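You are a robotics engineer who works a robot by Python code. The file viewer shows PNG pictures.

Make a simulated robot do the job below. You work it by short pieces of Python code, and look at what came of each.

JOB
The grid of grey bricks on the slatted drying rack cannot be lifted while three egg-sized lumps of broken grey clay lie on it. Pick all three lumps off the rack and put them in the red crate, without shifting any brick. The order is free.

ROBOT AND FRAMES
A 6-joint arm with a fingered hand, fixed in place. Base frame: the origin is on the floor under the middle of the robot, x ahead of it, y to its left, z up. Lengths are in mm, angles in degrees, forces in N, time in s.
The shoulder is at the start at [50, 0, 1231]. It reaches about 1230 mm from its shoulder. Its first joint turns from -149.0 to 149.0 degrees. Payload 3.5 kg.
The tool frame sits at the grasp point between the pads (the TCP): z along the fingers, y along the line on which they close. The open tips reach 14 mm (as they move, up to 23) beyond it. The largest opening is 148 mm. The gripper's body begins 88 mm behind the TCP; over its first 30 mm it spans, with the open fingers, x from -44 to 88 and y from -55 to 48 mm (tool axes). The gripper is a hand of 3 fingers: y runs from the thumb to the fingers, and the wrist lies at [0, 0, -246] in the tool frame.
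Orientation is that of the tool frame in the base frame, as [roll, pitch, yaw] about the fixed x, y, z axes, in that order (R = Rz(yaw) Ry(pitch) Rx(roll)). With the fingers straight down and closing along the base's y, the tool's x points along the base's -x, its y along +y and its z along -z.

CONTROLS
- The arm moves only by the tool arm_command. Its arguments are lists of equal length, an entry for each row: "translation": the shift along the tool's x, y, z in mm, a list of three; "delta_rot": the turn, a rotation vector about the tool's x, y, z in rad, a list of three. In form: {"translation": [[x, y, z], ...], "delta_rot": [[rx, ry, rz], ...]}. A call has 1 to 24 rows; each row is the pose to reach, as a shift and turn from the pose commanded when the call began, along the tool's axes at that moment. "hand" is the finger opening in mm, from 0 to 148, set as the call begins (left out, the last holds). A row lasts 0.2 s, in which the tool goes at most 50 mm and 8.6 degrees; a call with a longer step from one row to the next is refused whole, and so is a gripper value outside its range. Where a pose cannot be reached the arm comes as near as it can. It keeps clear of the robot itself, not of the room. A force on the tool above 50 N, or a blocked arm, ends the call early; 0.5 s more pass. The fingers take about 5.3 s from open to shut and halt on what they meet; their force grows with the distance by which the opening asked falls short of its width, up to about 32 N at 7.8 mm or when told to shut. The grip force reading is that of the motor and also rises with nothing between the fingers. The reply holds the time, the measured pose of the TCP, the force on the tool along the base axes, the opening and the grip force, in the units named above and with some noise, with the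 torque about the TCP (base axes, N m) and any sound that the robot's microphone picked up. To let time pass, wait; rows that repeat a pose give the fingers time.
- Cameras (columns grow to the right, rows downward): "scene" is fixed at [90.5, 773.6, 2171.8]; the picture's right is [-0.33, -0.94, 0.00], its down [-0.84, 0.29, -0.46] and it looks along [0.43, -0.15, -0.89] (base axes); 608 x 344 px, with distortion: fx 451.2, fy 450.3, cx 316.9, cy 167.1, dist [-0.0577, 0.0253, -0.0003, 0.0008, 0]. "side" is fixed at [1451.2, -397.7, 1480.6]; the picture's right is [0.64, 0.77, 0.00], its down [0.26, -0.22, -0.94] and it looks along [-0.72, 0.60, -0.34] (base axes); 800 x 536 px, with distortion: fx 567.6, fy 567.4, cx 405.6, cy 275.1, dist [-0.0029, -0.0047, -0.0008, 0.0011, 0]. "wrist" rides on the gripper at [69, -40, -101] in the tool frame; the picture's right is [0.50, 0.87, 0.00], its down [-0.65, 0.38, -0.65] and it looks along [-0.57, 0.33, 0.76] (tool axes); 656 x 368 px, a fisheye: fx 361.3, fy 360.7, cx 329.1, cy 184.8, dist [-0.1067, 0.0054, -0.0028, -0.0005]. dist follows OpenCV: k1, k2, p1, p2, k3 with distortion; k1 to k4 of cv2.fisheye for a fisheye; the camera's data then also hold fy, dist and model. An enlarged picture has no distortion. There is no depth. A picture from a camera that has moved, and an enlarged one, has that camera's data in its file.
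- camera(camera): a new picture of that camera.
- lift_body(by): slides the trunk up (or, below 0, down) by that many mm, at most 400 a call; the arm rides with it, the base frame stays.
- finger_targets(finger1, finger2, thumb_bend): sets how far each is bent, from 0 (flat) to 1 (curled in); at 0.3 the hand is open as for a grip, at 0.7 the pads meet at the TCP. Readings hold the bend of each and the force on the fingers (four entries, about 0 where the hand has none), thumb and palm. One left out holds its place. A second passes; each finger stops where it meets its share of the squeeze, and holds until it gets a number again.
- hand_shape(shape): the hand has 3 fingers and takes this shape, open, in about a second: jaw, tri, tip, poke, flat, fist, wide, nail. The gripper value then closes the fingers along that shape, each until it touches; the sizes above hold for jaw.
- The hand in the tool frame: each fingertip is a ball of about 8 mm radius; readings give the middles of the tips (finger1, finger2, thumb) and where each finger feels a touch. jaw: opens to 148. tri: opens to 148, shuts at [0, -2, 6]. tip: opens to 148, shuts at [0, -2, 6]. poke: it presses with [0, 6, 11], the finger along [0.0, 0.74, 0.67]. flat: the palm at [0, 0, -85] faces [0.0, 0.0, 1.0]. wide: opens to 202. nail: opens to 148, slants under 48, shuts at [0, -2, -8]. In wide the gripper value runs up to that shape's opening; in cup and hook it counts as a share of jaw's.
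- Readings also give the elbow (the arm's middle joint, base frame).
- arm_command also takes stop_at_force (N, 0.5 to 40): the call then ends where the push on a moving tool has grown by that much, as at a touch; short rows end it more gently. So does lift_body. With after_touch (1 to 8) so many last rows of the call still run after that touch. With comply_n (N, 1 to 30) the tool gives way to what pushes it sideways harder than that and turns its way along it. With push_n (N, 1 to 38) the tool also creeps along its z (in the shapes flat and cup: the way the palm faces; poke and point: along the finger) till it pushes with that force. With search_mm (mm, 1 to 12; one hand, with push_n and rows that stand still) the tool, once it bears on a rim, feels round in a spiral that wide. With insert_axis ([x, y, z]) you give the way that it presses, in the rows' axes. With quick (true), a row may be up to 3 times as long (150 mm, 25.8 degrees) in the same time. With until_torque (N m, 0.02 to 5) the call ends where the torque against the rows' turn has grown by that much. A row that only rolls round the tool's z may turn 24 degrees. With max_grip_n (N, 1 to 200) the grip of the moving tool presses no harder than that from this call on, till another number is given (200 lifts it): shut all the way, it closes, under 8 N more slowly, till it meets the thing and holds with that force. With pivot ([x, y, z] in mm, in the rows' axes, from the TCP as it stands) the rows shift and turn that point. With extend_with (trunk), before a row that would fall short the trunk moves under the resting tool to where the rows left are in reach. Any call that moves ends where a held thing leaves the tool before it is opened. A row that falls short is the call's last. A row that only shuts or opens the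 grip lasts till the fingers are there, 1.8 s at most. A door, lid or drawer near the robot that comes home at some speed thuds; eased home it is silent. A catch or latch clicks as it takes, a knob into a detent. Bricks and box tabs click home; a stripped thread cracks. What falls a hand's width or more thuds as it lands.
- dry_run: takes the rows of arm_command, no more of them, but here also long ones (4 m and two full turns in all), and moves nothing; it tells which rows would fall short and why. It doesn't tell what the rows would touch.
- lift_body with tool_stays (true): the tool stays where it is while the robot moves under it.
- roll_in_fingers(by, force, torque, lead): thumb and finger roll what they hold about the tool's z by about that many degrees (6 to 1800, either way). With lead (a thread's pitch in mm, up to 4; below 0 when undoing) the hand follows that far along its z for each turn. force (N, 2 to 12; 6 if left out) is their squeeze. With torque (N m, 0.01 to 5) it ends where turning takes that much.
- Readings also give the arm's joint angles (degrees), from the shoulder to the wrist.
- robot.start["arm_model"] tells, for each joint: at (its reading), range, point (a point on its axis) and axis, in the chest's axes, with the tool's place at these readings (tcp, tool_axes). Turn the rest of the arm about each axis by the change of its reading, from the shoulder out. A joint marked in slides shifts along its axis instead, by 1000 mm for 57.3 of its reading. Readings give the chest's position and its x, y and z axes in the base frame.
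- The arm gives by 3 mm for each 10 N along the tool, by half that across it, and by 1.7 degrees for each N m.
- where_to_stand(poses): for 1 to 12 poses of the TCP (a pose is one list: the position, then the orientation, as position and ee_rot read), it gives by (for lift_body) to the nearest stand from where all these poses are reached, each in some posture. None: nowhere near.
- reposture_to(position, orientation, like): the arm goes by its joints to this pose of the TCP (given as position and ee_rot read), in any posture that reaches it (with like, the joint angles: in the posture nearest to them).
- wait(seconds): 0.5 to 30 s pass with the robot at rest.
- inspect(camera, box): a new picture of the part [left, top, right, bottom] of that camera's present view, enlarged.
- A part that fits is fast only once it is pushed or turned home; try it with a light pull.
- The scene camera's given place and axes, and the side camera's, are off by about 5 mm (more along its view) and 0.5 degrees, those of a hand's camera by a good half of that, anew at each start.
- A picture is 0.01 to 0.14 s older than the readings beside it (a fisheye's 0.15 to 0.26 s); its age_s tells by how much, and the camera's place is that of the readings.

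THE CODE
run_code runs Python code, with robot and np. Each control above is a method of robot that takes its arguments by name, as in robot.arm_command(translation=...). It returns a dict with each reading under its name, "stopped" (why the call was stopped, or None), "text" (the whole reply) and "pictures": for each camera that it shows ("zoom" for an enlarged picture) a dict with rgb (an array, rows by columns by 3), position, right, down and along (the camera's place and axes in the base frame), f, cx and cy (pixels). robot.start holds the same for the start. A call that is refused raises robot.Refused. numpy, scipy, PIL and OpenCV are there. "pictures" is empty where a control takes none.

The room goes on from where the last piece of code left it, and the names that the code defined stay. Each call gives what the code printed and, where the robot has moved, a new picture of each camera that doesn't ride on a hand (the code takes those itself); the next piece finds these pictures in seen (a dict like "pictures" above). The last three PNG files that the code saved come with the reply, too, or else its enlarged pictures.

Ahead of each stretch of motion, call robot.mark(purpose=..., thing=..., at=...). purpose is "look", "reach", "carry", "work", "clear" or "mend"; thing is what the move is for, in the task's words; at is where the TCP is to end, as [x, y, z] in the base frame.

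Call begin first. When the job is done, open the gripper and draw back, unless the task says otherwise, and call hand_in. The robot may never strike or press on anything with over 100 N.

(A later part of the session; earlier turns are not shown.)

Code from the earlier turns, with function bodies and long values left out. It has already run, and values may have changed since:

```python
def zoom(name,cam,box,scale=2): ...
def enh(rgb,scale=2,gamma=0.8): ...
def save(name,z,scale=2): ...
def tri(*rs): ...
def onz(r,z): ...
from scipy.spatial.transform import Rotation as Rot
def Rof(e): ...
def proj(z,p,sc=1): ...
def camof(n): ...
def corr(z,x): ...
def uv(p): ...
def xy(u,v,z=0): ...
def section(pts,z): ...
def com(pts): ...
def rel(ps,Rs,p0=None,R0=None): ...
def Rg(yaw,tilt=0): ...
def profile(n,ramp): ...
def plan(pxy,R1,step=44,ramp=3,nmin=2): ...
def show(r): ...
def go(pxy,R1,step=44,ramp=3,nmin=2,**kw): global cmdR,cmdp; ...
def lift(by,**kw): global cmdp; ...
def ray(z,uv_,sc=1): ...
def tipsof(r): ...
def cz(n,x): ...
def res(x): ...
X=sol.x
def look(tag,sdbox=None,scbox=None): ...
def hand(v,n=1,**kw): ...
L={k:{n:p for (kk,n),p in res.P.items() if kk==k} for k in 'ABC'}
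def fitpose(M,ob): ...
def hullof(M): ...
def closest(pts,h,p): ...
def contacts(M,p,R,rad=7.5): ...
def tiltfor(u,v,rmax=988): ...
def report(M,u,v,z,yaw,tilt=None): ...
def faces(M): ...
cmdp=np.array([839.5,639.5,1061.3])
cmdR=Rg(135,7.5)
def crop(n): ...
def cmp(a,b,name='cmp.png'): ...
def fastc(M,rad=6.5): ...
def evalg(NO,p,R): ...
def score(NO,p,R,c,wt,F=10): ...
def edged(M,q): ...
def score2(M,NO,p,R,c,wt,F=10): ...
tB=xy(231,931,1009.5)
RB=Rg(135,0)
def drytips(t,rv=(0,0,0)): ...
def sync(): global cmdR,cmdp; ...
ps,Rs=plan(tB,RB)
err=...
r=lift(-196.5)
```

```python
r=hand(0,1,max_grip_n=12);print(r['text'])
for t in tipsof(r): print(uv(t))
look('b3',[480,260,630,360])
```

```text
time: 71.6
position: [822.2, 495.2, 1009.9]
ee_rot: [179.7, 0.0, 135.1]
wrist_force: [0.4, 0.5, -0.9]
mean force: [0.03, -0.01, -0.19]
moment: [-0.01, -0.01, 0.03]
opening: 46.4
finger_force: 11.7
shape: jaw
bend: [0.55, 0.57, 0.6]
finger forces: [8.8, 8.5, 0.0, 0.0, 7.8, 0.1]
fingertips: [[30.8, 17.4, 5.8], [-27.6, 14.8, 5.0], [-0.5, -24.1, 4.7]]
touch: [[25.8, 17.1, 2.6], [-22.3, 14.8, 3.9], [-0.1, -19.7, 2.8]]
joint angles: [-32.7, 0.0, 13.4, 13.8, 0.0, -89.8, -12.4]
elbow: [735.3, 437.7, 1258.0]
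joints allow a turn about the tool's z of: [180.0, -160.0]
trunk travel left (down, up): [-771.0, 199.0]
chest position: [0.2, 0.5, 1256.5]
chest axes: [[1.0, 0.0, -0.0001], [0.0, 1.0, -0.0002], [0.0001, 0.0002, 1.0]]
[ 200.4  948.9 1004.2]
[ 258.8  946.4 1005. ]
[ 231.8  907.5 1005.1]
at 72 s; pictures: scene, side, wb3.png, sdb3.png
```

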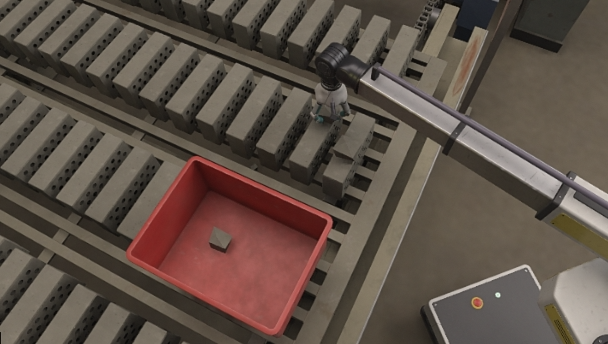

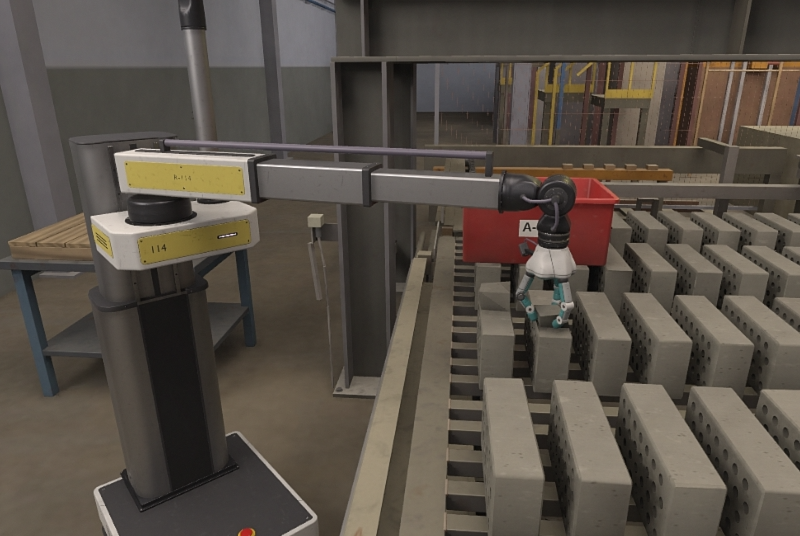

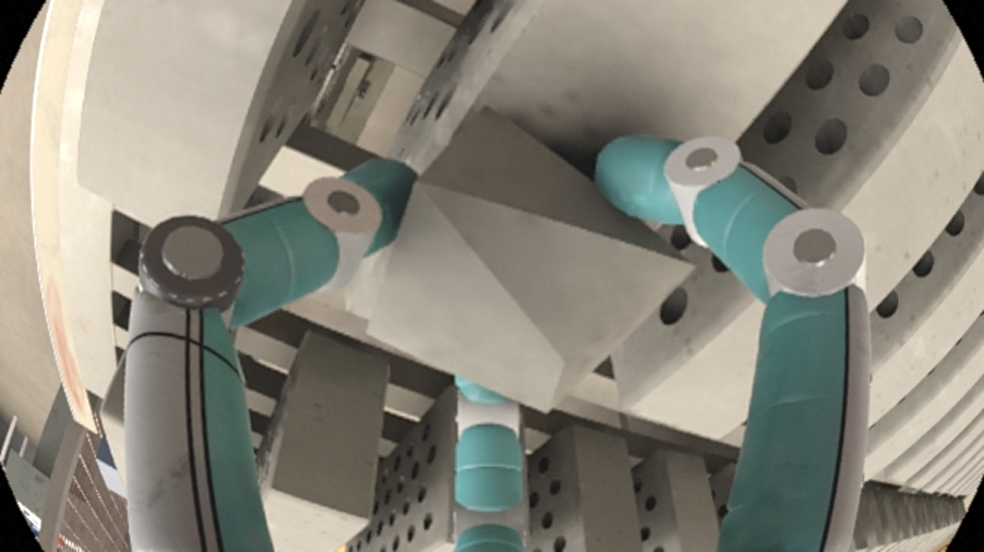

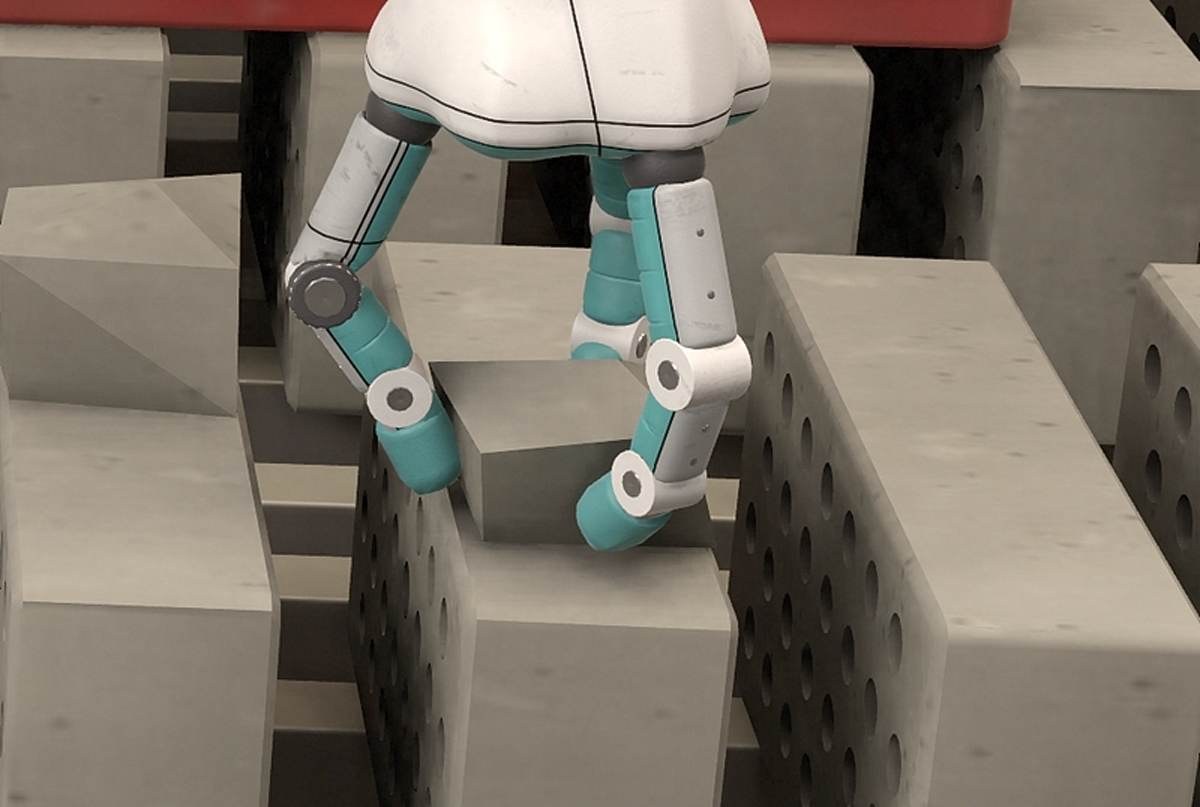

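```python
dB=xy(-288,930,1014)
robot.mark(purpose='carry',thing='middle lump of broken grey clay',at=dB.tolist())
r=lift(197.5,stop_at_force=10);show(r)
look('b4',[470,150,660,277])
cmp('wb3','wb4')
```

```text
stopped None; time 84.4; position [821.2, 495.8, 1207.1]; ee_rot [179.8, 0.0, 135.1]; wrist_force [0.4, -0.1, -1.9]; moment [-0.02, -0.01, 0.03]; opening 45.3; finger_force 11.7; bend [0.56, 0.58, 0.6]; finger forces [9.8, 9.5, 0.0, 0.0, 7.8, 0.0]; fingertips [[30.9, 16.0, 5.1], [-28.5, 14.2, 4.2], [0.7, -25.7, 5.3]]; trunk travel left (down, up) [-969.0, 1.0];
at 84 s; pictures: scene, side, wb4.png, sdb4.png, cmp.png
```

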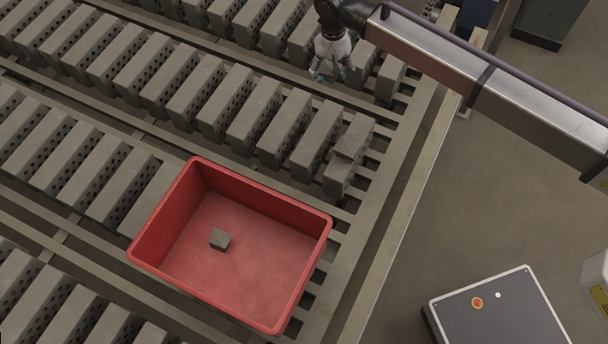

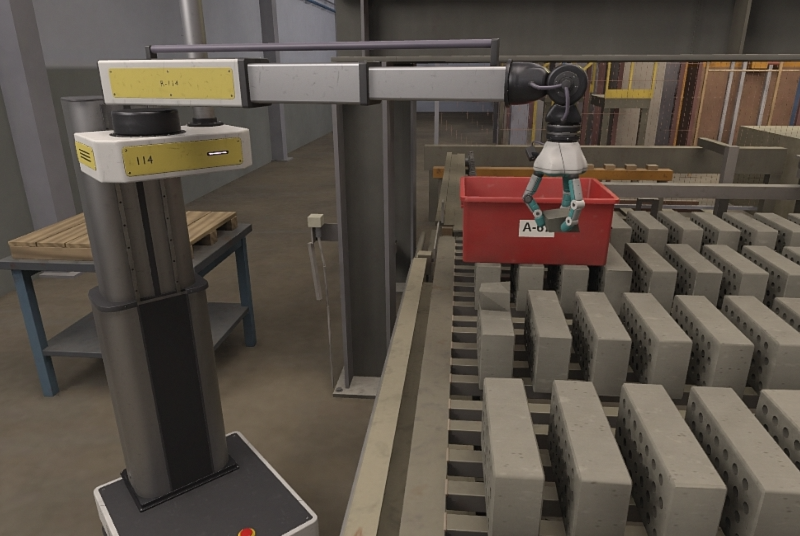

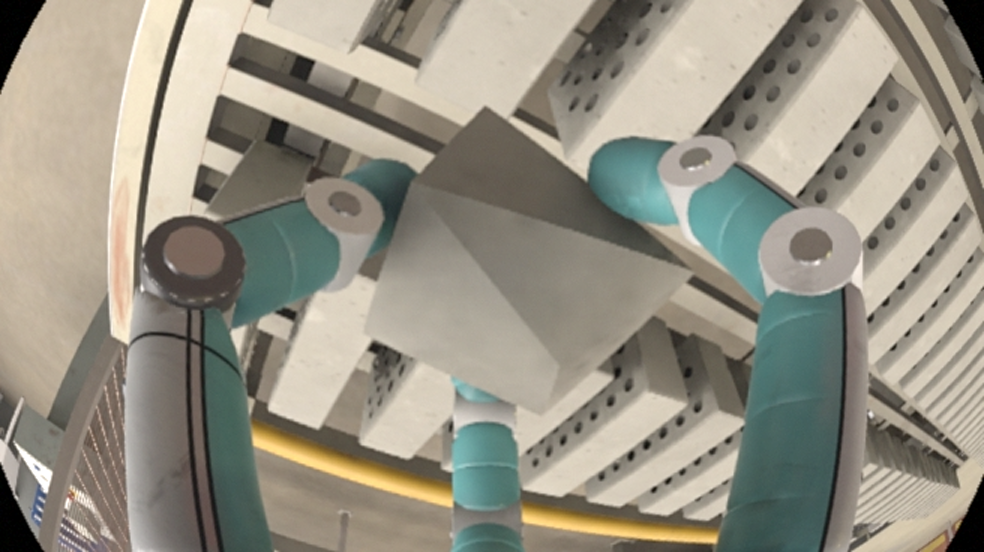

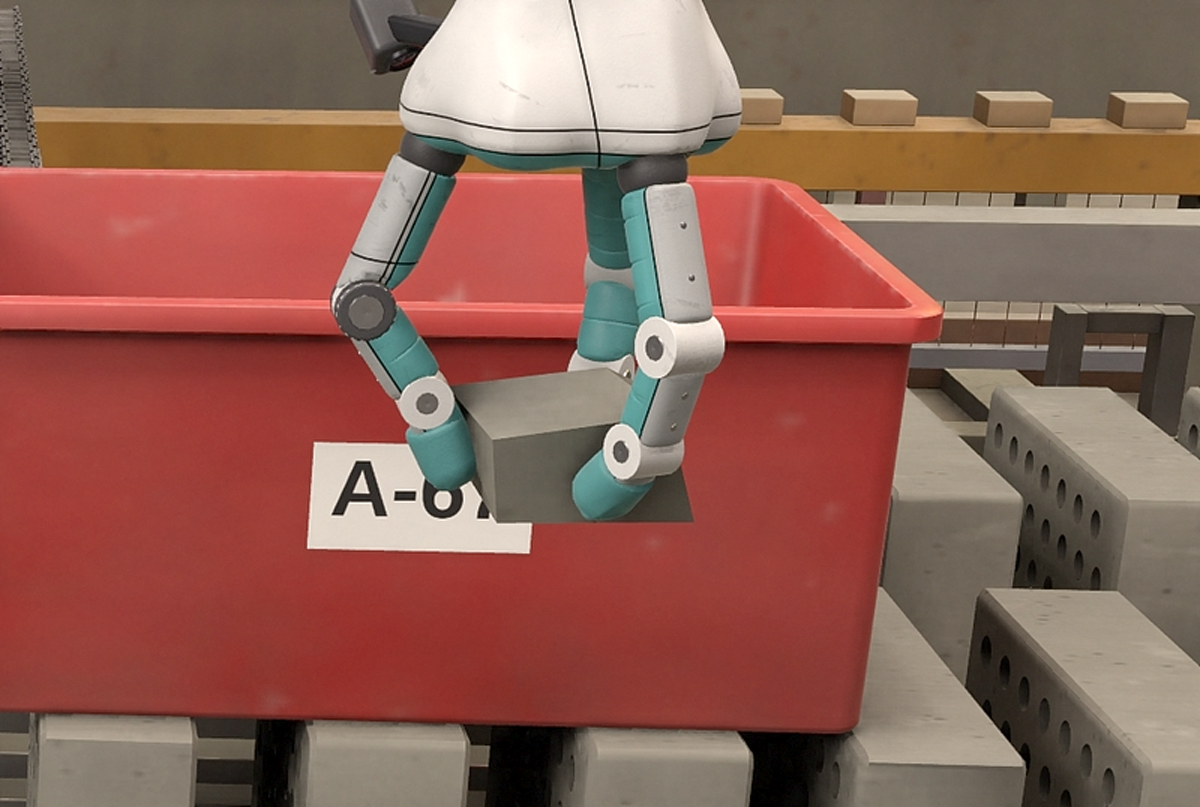

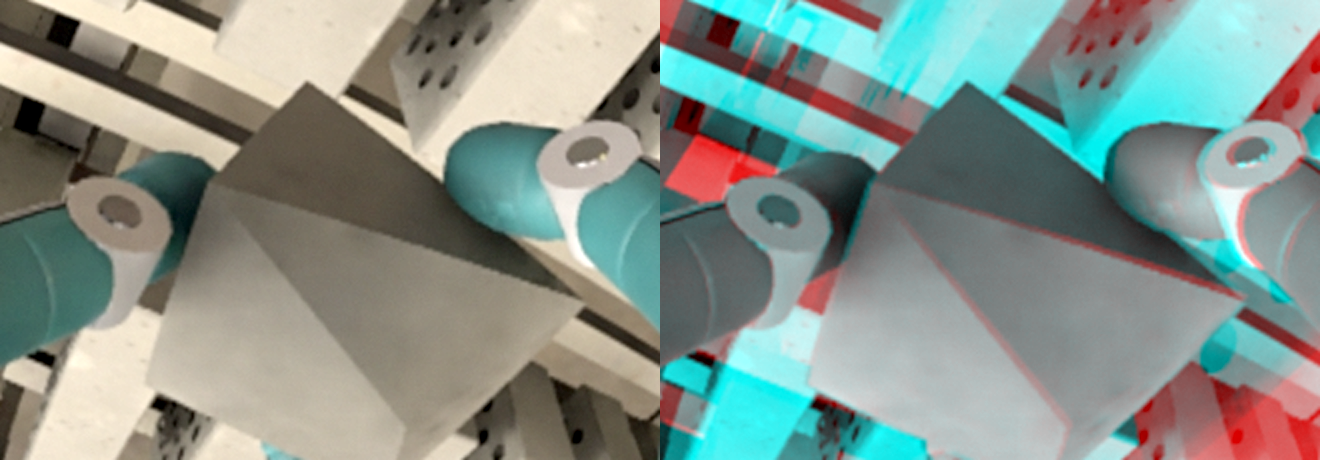

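```python
sync()
r=go(dB,RB,step=38,ramp=5);show(r);print(uv(cmdp),uv(np.array(r['position'])))
look('b5',[440,70,660,217],[120,140,340,300])
```

```text
sync [-0.2 -0.3 -0. ] [-0.0, 0.0, 0.0]
stopped None; time 88.6; position [453.3, 860.7, 1208.5]; ee_rot [179.8, 0.1, 135.1]; wrist_force [-0.5, 0.4, -1.0]; moment [-0.03, 0.0, 0.02]; opening 45.4; finger_force 11.6; bend [0.56, 0.58, 0.6]; finger forces [9.3, 9.8, 0.1, 0.1, 8.0, 0.0]; fingertips [[30.9, 16.0, 5.1], [-28.3, 13.2, 4.6], [0.7, -25.7, 5.3]]; trunk travel left (down, up) [-969.0, 1.0]; 
[-288.  930. 1208.] [-288.1  929.1 1208.5]
at 89 s; pictures: scene, side, wb5.png, sdb5.png, scb5.png
```

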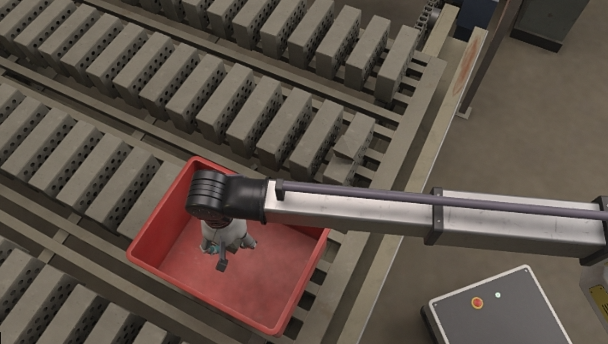

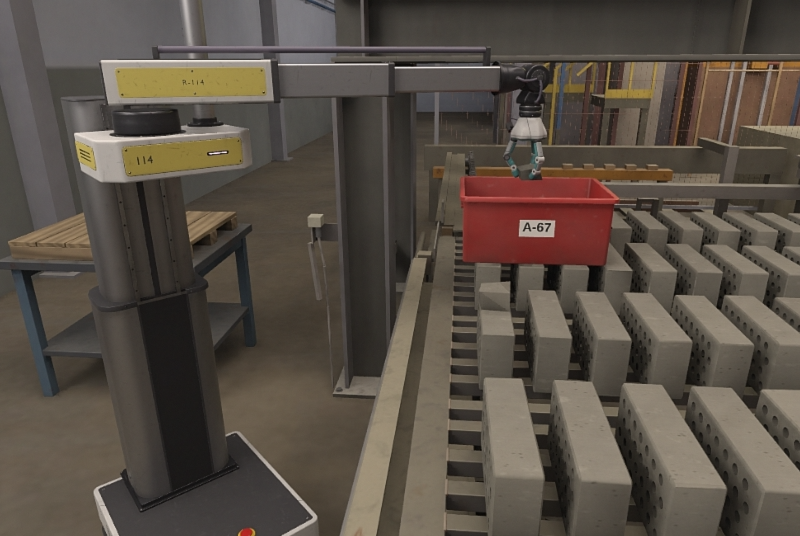

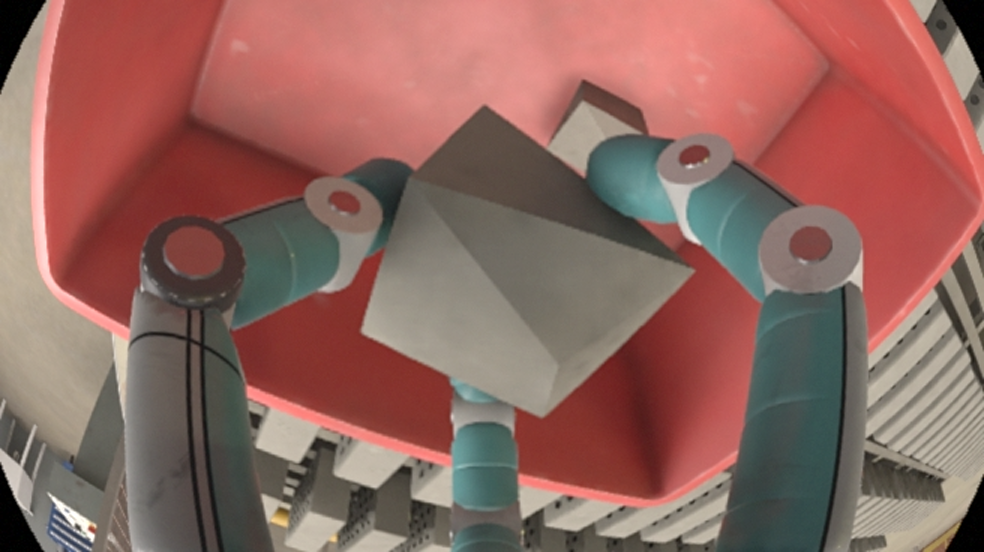

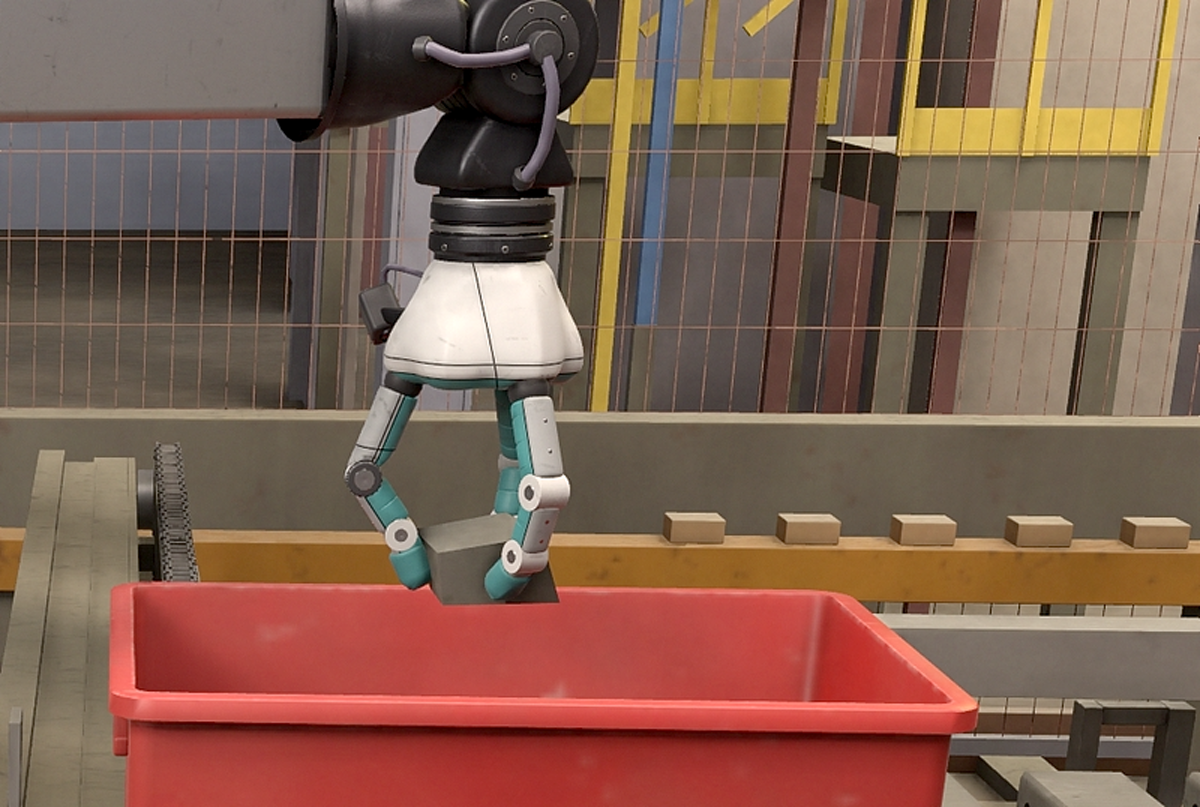

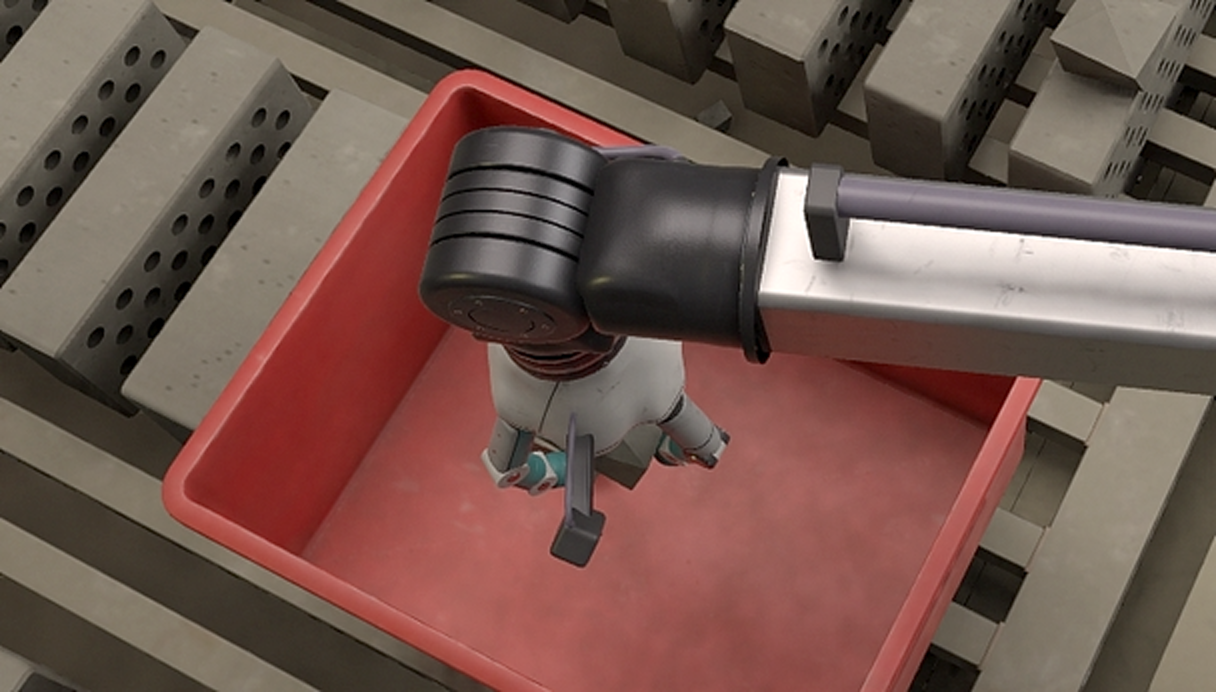

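```python
r=lift(-197,stop_at_force=4);show(r)
look('b6',None,[120,140,340,300])
```

```text
stopped None; time 101.4; position [452.0, 861.2, 1011.2]; ee_rot [179.8, 0.0, 135.1]; wrist_force [-0.1, 0.2, -0.9]; moment [-0.05, 0.03, -0.01]; opening 44.0; finger_force 11.9; bend [0.56, 0.58, 0.6]; finger forces [8.7, 8.6, 0.1, 0.0, 7.1, 0.0]; fingertips [[30.9, 16.0, 5.1], [-26.4, 14.0, 4.8], [-0.2, -24.1, 4.6]]; trunk travel left (down, up) [-772.0, 198.0];
at 101 s; pictures: scene, side, wb6.png, scb6.png
```

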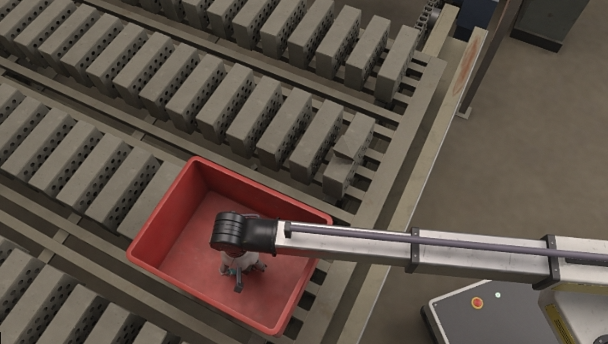

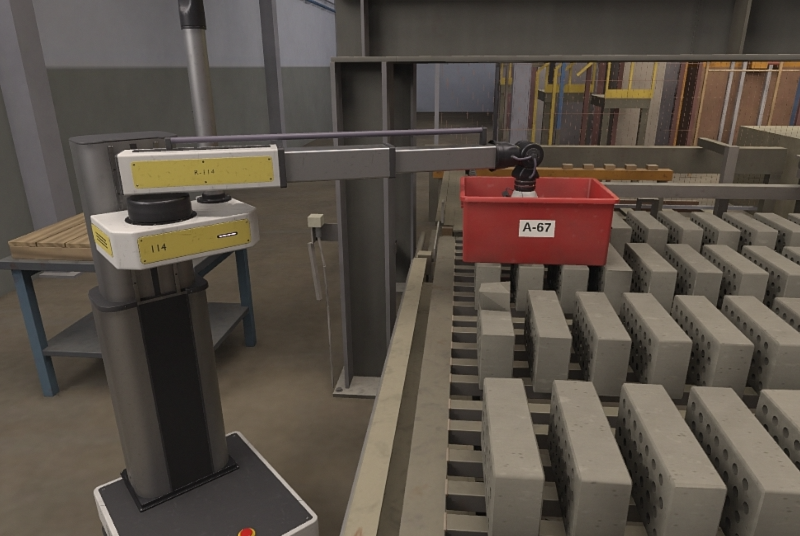

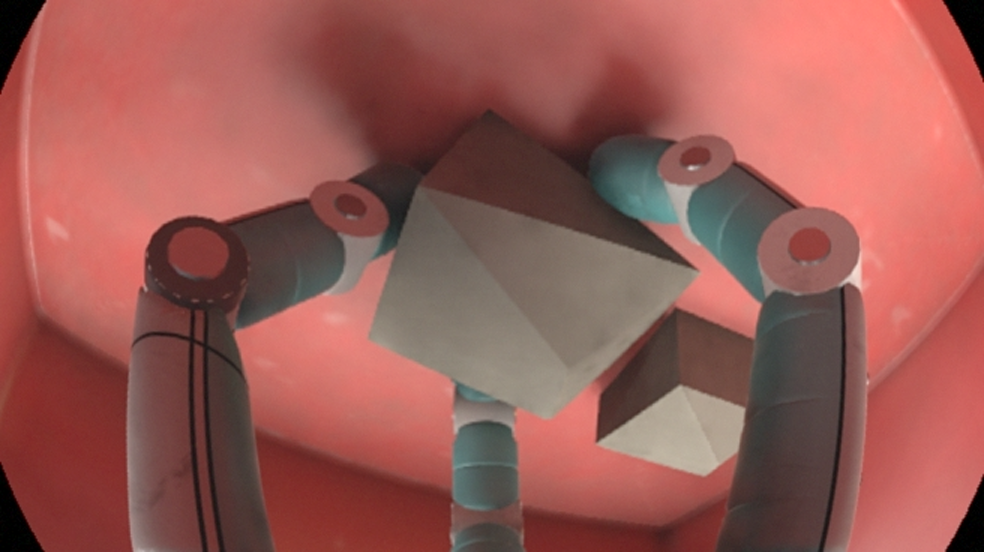

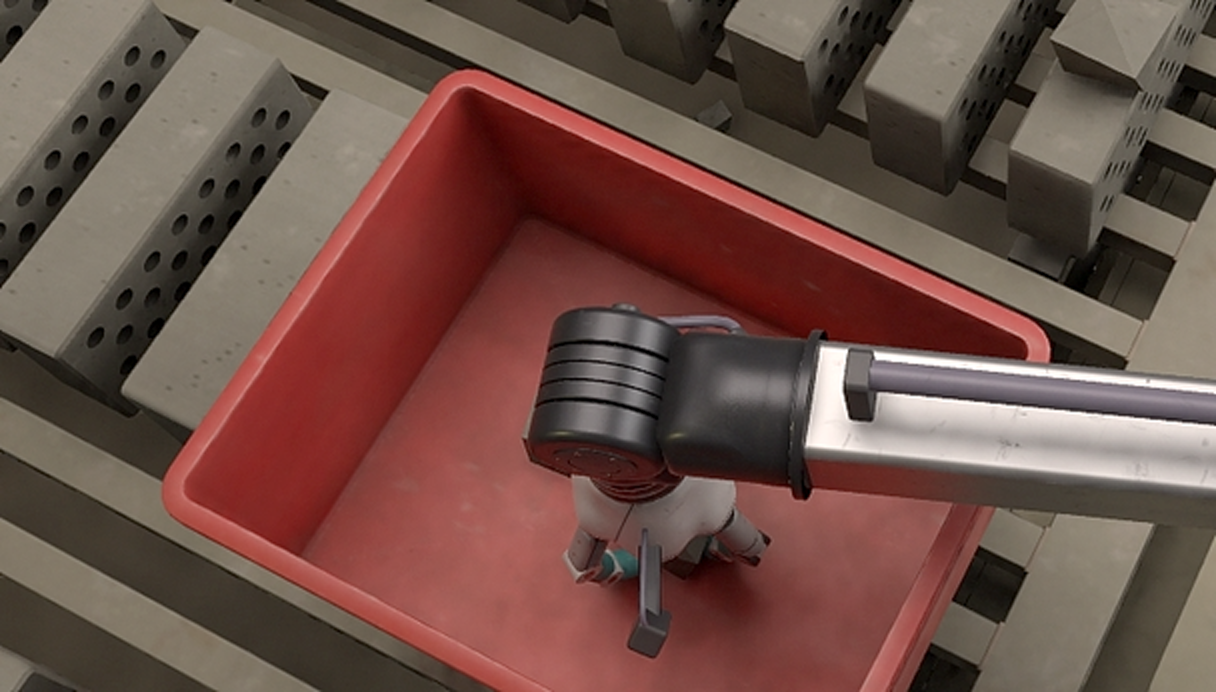

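```python
robot.mark(purpose='clear',thing='middle lump of broken grey clay',at=[cmdp[0],cmdp[1],1208.0])
r=hand(86,1);show(r)
assert r['opening']>78
r=lift(197);show(r)
look('b7',None,[120,140,340,300])
for a in ((151,828,1014,107),(153,829,1014,107),(146,840,1013,77),(146,843,1013,77),(133,831,1013,167)):
    report(L['A'],*a,0)
```

```text
stopped None; time 103.4; position [452.2, 861.4, 1011.2]; ee_rot [179.7, 0.0, 135.1]; wrist_force [0.0, 0.7, 0.3]; moment [-0.01, -0.01, 0.0]; opening 86.5; finger_force 0.0; bend [0.46, 0.47, 0.46]; finger forces [0.0, 0.0, 0.0, 0.0, 0.1, 0.0]; fingertips [[45.8, 26.9, 5.7], [-43.7, 24.4, 5.8], [-0.5, -50.7, 4.6]]; trunk travel left (down, up) [-772.0, 198.0]; 
stopped None; time 105.9; position [452.7, 860.6, 1209.1]; ee_rot [179.7, 0.0, 135.1]; wrist_force [0.9, 0.2, 0.1]; moment [-0.02, 0.0, 0.01]; opening 85.9; finger_force 0.1; bend [0.47, 0.47, 0.46]; finger forces [0.1, 0.0, 0.0, 0.0, 0.1, 0.0]; fingertips [[44.1, 25.1, 6.5], [-43.7, 24.4, 5.8], [-0.5, -50.7, 4.6]]; trunk travel left (down, up) [-969.0, 1.0]; 
grip 151 828 1014 107 tilt 0.0
   f1 r 48.3 tip [ 125.4  868.9 1008. ] touch [ 126.1  861.6 1009.6] az 96 el -12 off-normal 29
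   f2 r 28.4 tip [ 179.4  829.  1008. ] touch [ 171.9  829.9 1008.2] az -7 el -1 off-normal 9
   th r 41.5 tip [ 131.5  791.4 1008. ] touch [ 132.2  798.8 1007.7] az -95 el 2 off-normal 23
grip 153 829 1014 107 tilt 0.0
   f1 r 47.4 tip [ 127.9  869.2 1008. ] touch [ 128.6  861.8 1009.6] az 96 el -12 off-normal 29
   f2 r 26.5 tip [ 179.5  829.9 1008. ] touch [ 172.   830.8 1008.2] az -7 el -1 off-normal 9
   th r 42.8 tip [ 132.9  791.2 1008. ] touch [ 133.6  798.7 1007.7] az -95 el 2 off-normal 23
grip 146 840 1013 77 tilt 0.0
   f1 r 30.6 tip [ 144.9  870.6 1007. ] touch [ 145.6  863.3 1008.6] az 96 el -12 off-normal 13
   f2 r 36.9 tip [ 178.6  822.7 1007. ] touch [ 171.2  823.5 1007.2] az -7 el -1 off-normal 21
   th r 47.3 tip [ 105.9  815.  1007. ] touch [ 113.   816.2 1009.4] az -170 el -18 off-normal 29
grip 146 843 1013 77 tilt 0.0
   f1 r 27.6 tip [ 145.   870.6 1007. ] touch [ 145.7  863.3 1008.6] az 96 el -12 off-normal 13
   f2 r 37.3 tip [ 178.9  825.5 1007. ] touch [ 171.5  826.4 1007.2] az -7 el -1 off-normal 21
   th r 47.8 tip [ 105.5  817.7 1007. ] touch [ 112.5  818.9 1009.4] az -170 el -18 off-normal 29
grip 133 831 1013 167 tilt 0.0
   f1 r 29.4 tip [ 103.6  830.  1007. ] touch [ 111.   830.3 1008.1] az -178 el -9 off-normal 9
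   f2 r 44.7 tip [ 154.   870.5 1007. ] touch [ 153.4  863.  1006.6] az 85 el 3 off-normal 23
   th r 46.5 tip [ 157.6  791.6 1007. ] touch [ 157.   799.  1008.1] az -85 el -9 off-normal 29
at 106 s; pictures: scene, side, wb7.png, scb7.png
```

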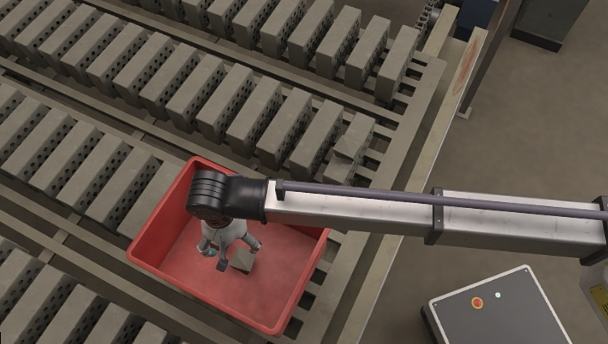

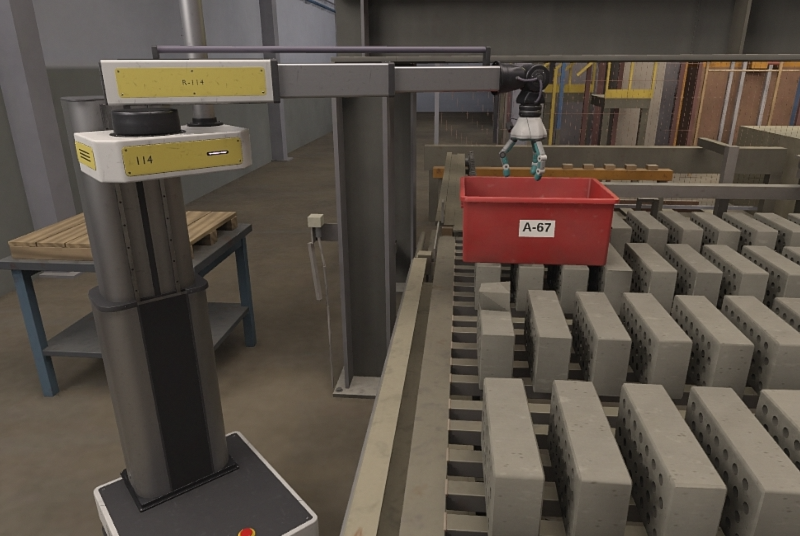

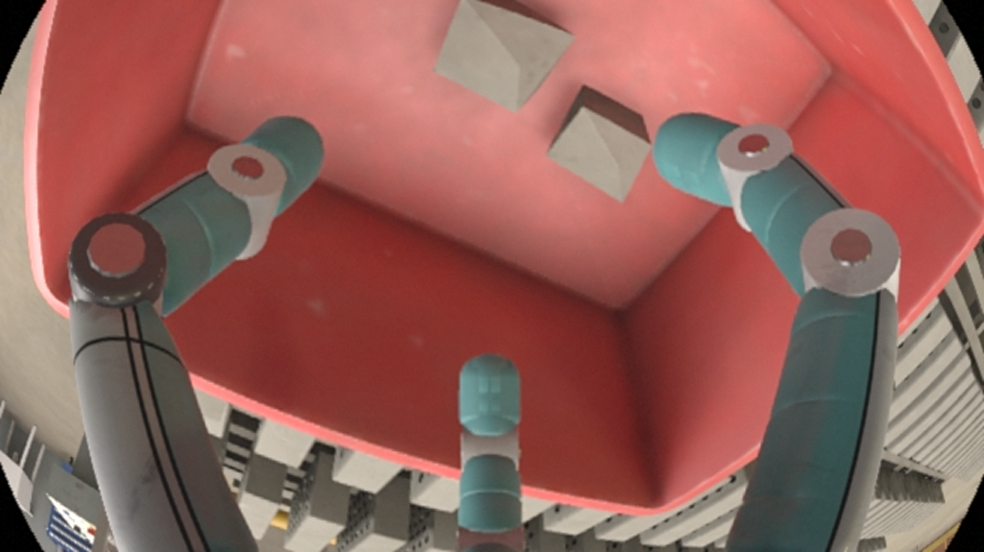

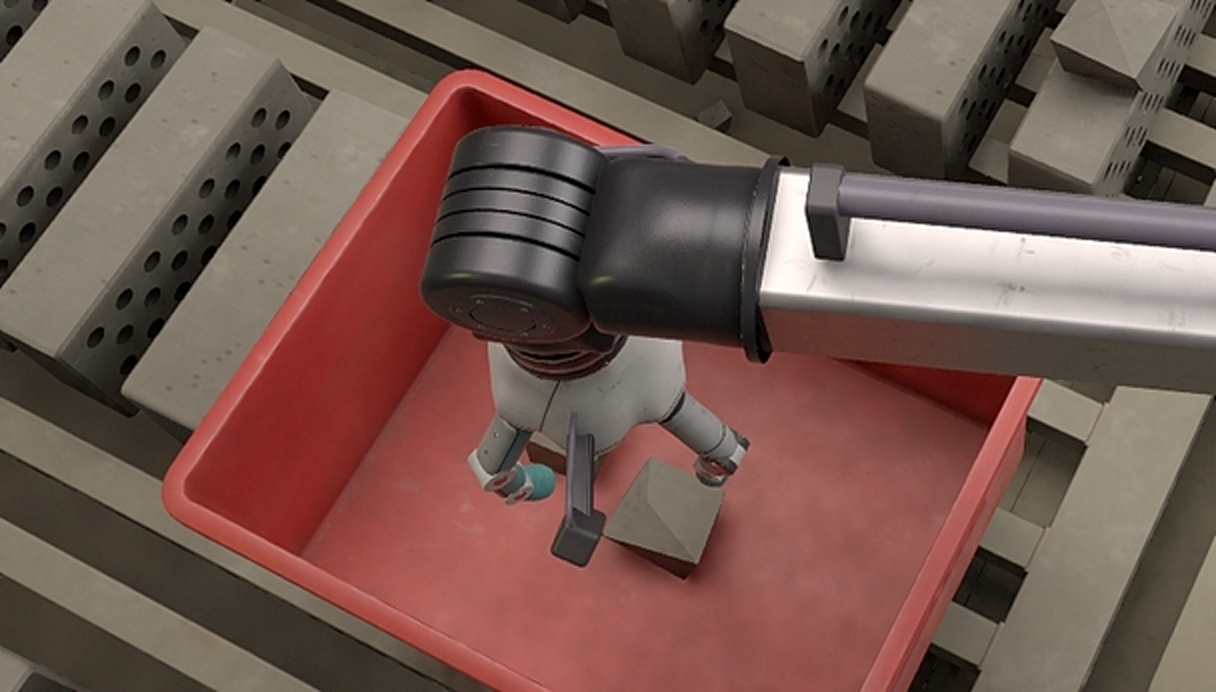

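```python
tA=xy(143,840,1013);RA=Rg(77,0)
report(L['A'],143,840,1013,77,0)
sync()
robot.mark(purpose='reach',thing='near lump of broken grey clay',at=tA.tolist())
r=go(tA,RA,hand=120);show(r);print(uv(cmdp),uv(np.array(r['position'])))
for t in tipsof(r): print(uv(t))
look('a1',[420,180,610,350])
```

```text
grip 143 840 1013 77 tilt 0.0
   f1 r 30.3 tip [ 141.9  870.3 1007. ] touch [ 142.6  863.  1008.6] az 96 el -12 off-normal 13
   f2 r 40.1 tip [ 178.4  821.2 1007. ] touch [ 171.   822.  1007.2] az -7 el -1 off-normal 21
   th r 44.1 tip [ 105.6  816.7 1007. ] touch [ 112.7  817.8 1009.4] az -170 el -18 off-normal 29
sync [-0.1 -0.2  0. ] [0.0, 0.01, -0.0]
stopped None; time 109.0; position [695.3, 492.6, 1208.6]; ee_rot [-180.0, -0.1, 77.2]; wrist_force [0.8, 0.8, -0.1]; moment [0.01, 0.01, 0.0]; opening 118.1; finger_force 0.1; bend [0.38, 0.38, 0.39]; finger forces [0.1, 0.1, 0.1, 0.0, 0.0, 0.1]; fingertips [[59.7, 34.5, 5.7], [-59.0, 33.4, 5.2], [0.2, -66.3, 5.4]]; trunk travel left (down, up) [-969.0, 1.0]; 
[ 143.  840. 1208.] [ 143.3  840.  1208.6]
[ 140.7  908.9 1203. ]
[ 203.   807.9 1203.3]
[  87.1  804.8 1203.2]
at 109 s; pictures: scene, side, wa1.png, sda1.png
```

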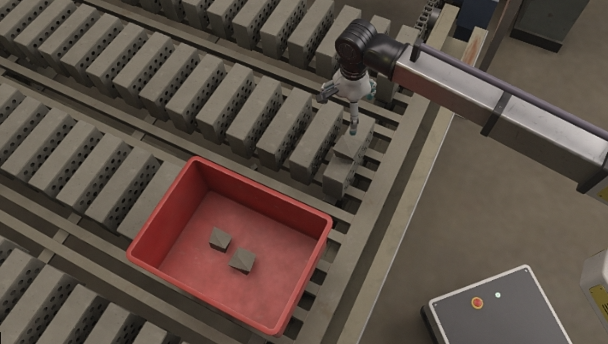

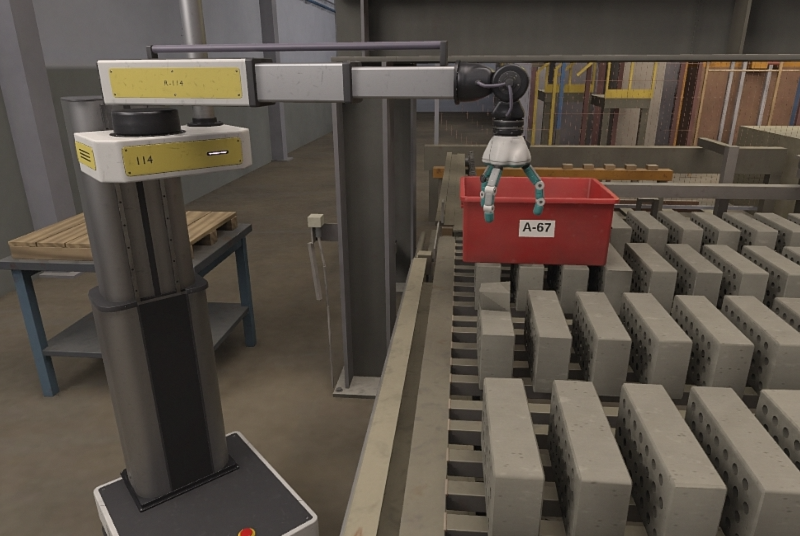

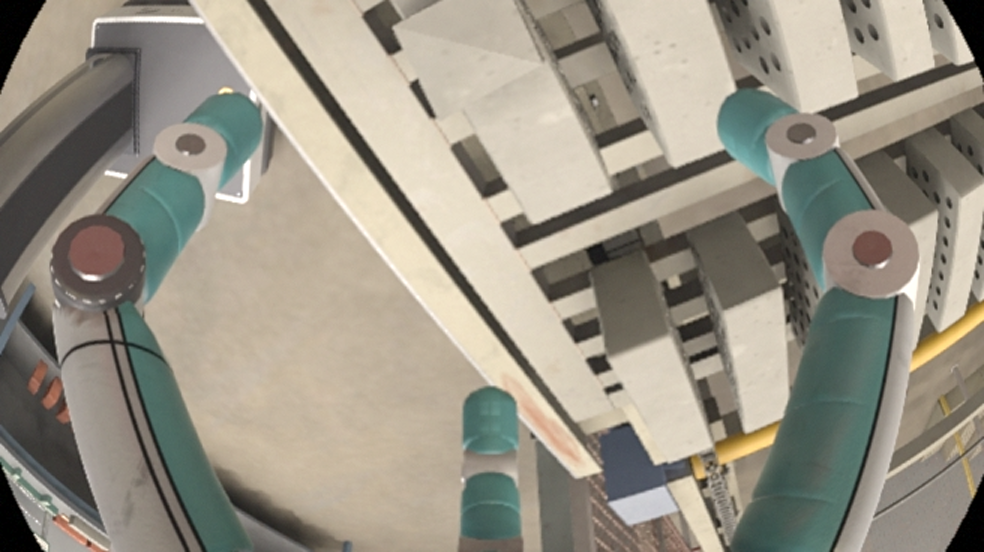

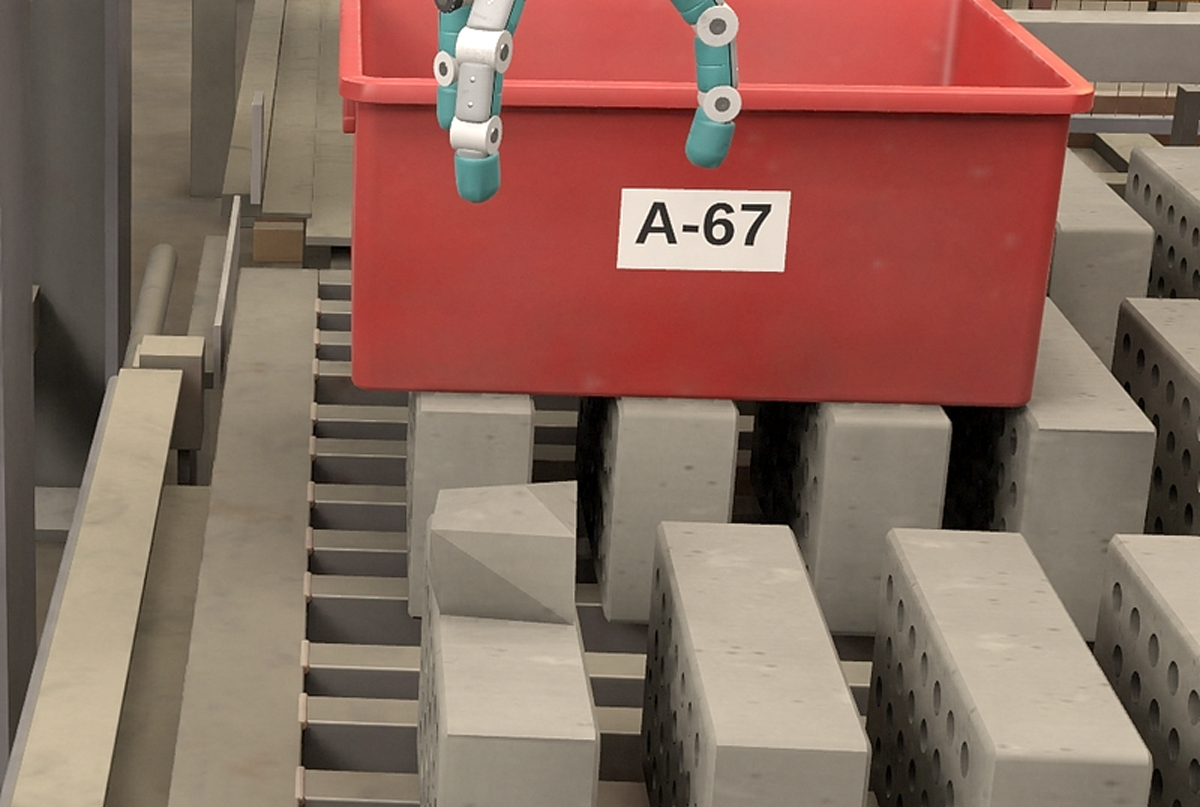

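```python
err=[uv(onz(ray(cz('wa1',X),a,1.5),L['A'][n][2])-L['A'][n]) for n,a in {'nr':(541,63),'nl':(441,121),'fl':(393,28)}.items()]
print(err);assert np.abs(np.mean(err,0)).max()<4
r=lift(-195);show(r)
for t in tipsof(r): print(uv(t))
look('a2',[425,245,575,345])
```

```text
[array([-2.4, -1.8,  0. ]), array([ 1.5, -2.3,  0. ]), array([-0.7, -2.5,  0. ])]
stopped None; time 111.7; position [694.9, 492.9, 1013.5]; ee_rot [180.0, -0.2, 77.1]; wrist_force [-0.1, -0.4, 0.2]; moment [0.03, 0.0, -0.01]; opening 118.1; finger_force 0.2; bend [0.38, 0.38, 0.39]; finger forces [0.0, 0.0, 0.0, 0.0, 0.0, 0.0]; fingertips [[59.7, 34.5, 5.7], [-59.0, 33.4, 5.2], [0.2, -66.3, 5.4]]; trunk travel left (down, up) [-774.0, 196.0]; 
[ 140.3  908.8 1008. ]
[ 202.5  807.7 1008.1]
[  86.6  804.9 1008.1]
at 112 s; pictures: scene, side, wa2.png, sda2.png
```

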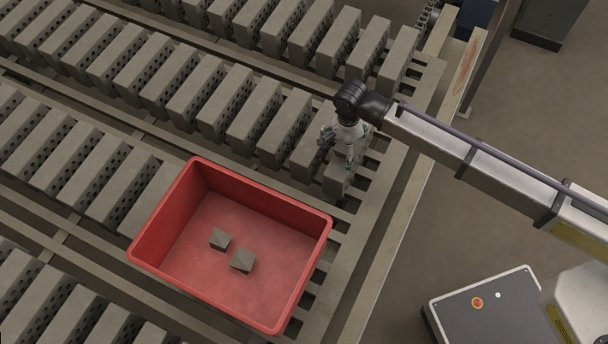

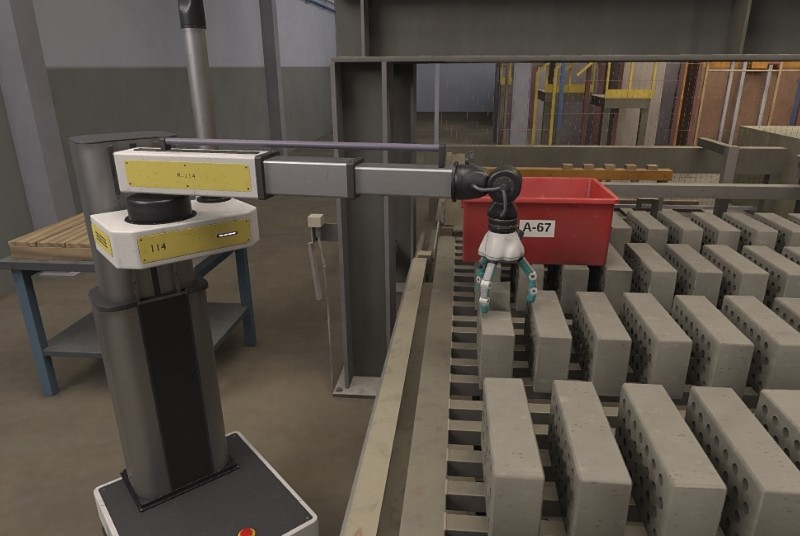

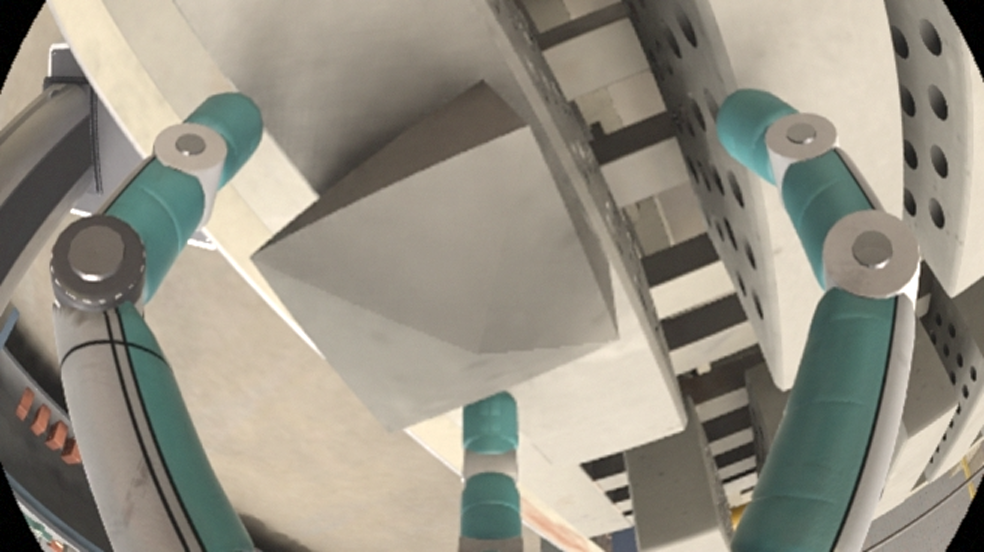

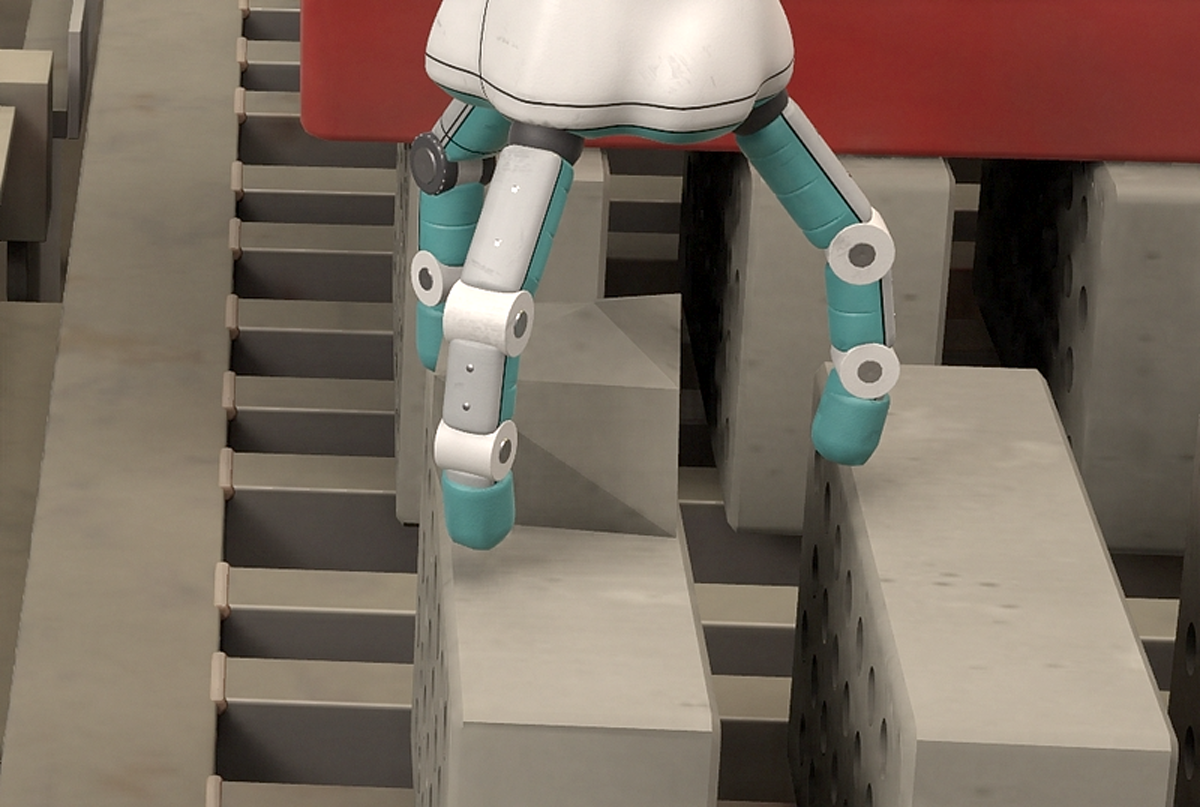

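```python
r=hand(0,1,max_grip_n=15);print(r['text'])
for t in tipsof(r): print(uv(t))
look('a3',[425,245,575,345])
```

```text
time: 115.7
position: [695.2, 493.2, 1013.4]
ee_rot: [180.0, -0.2, 77.1]
wrist_force: [0.4, 0.3, -1.2]
mean force: [0.07, -0.02, 0.08]
moment: [-0.02, -0.03, 0.01]
opening: 61.1
finger_force: 15.0
shape: jaw
bend: [0.61, 0.53, 0.5]
finger forces: [11.6, 12.7, 0.0, 0.1, 11.2, 0.0]
fingertips: [[23.0, 12.4, 5.0], [-34.3, 19.3, 6.3], [0.0, -42.9, 4.4]]
touch: [[17.4, 10.5, 4.3], [-29.6, 15.2, 5.6], [-1.5, -38.6, 0.8]]
joint angles: [-37.4, 0.0, 10.5, 10.8, 0.1, -89.8, 50.2]
elbow: [613.4, 431.9, 1258.0]
joints allow a turn about the tool's z of: [120.0, -220.0]
trunk travel left (down, up): [-774.0, 196.0]
chest position: [1.3, -1.2, 1258.3]
chest axes: [[1.0, 0.0, -0.0002], [0.0, 1.0, -0.0003], [0.0002, 0.0003, 1.0]]
[ 141.1  866.4 1008.5]
[ 177.4  821.5 1007. ]
[ 106.5  817.5 1009. ]
at 116 s; pictures: scene, side, wa3.png, sda3.png
```

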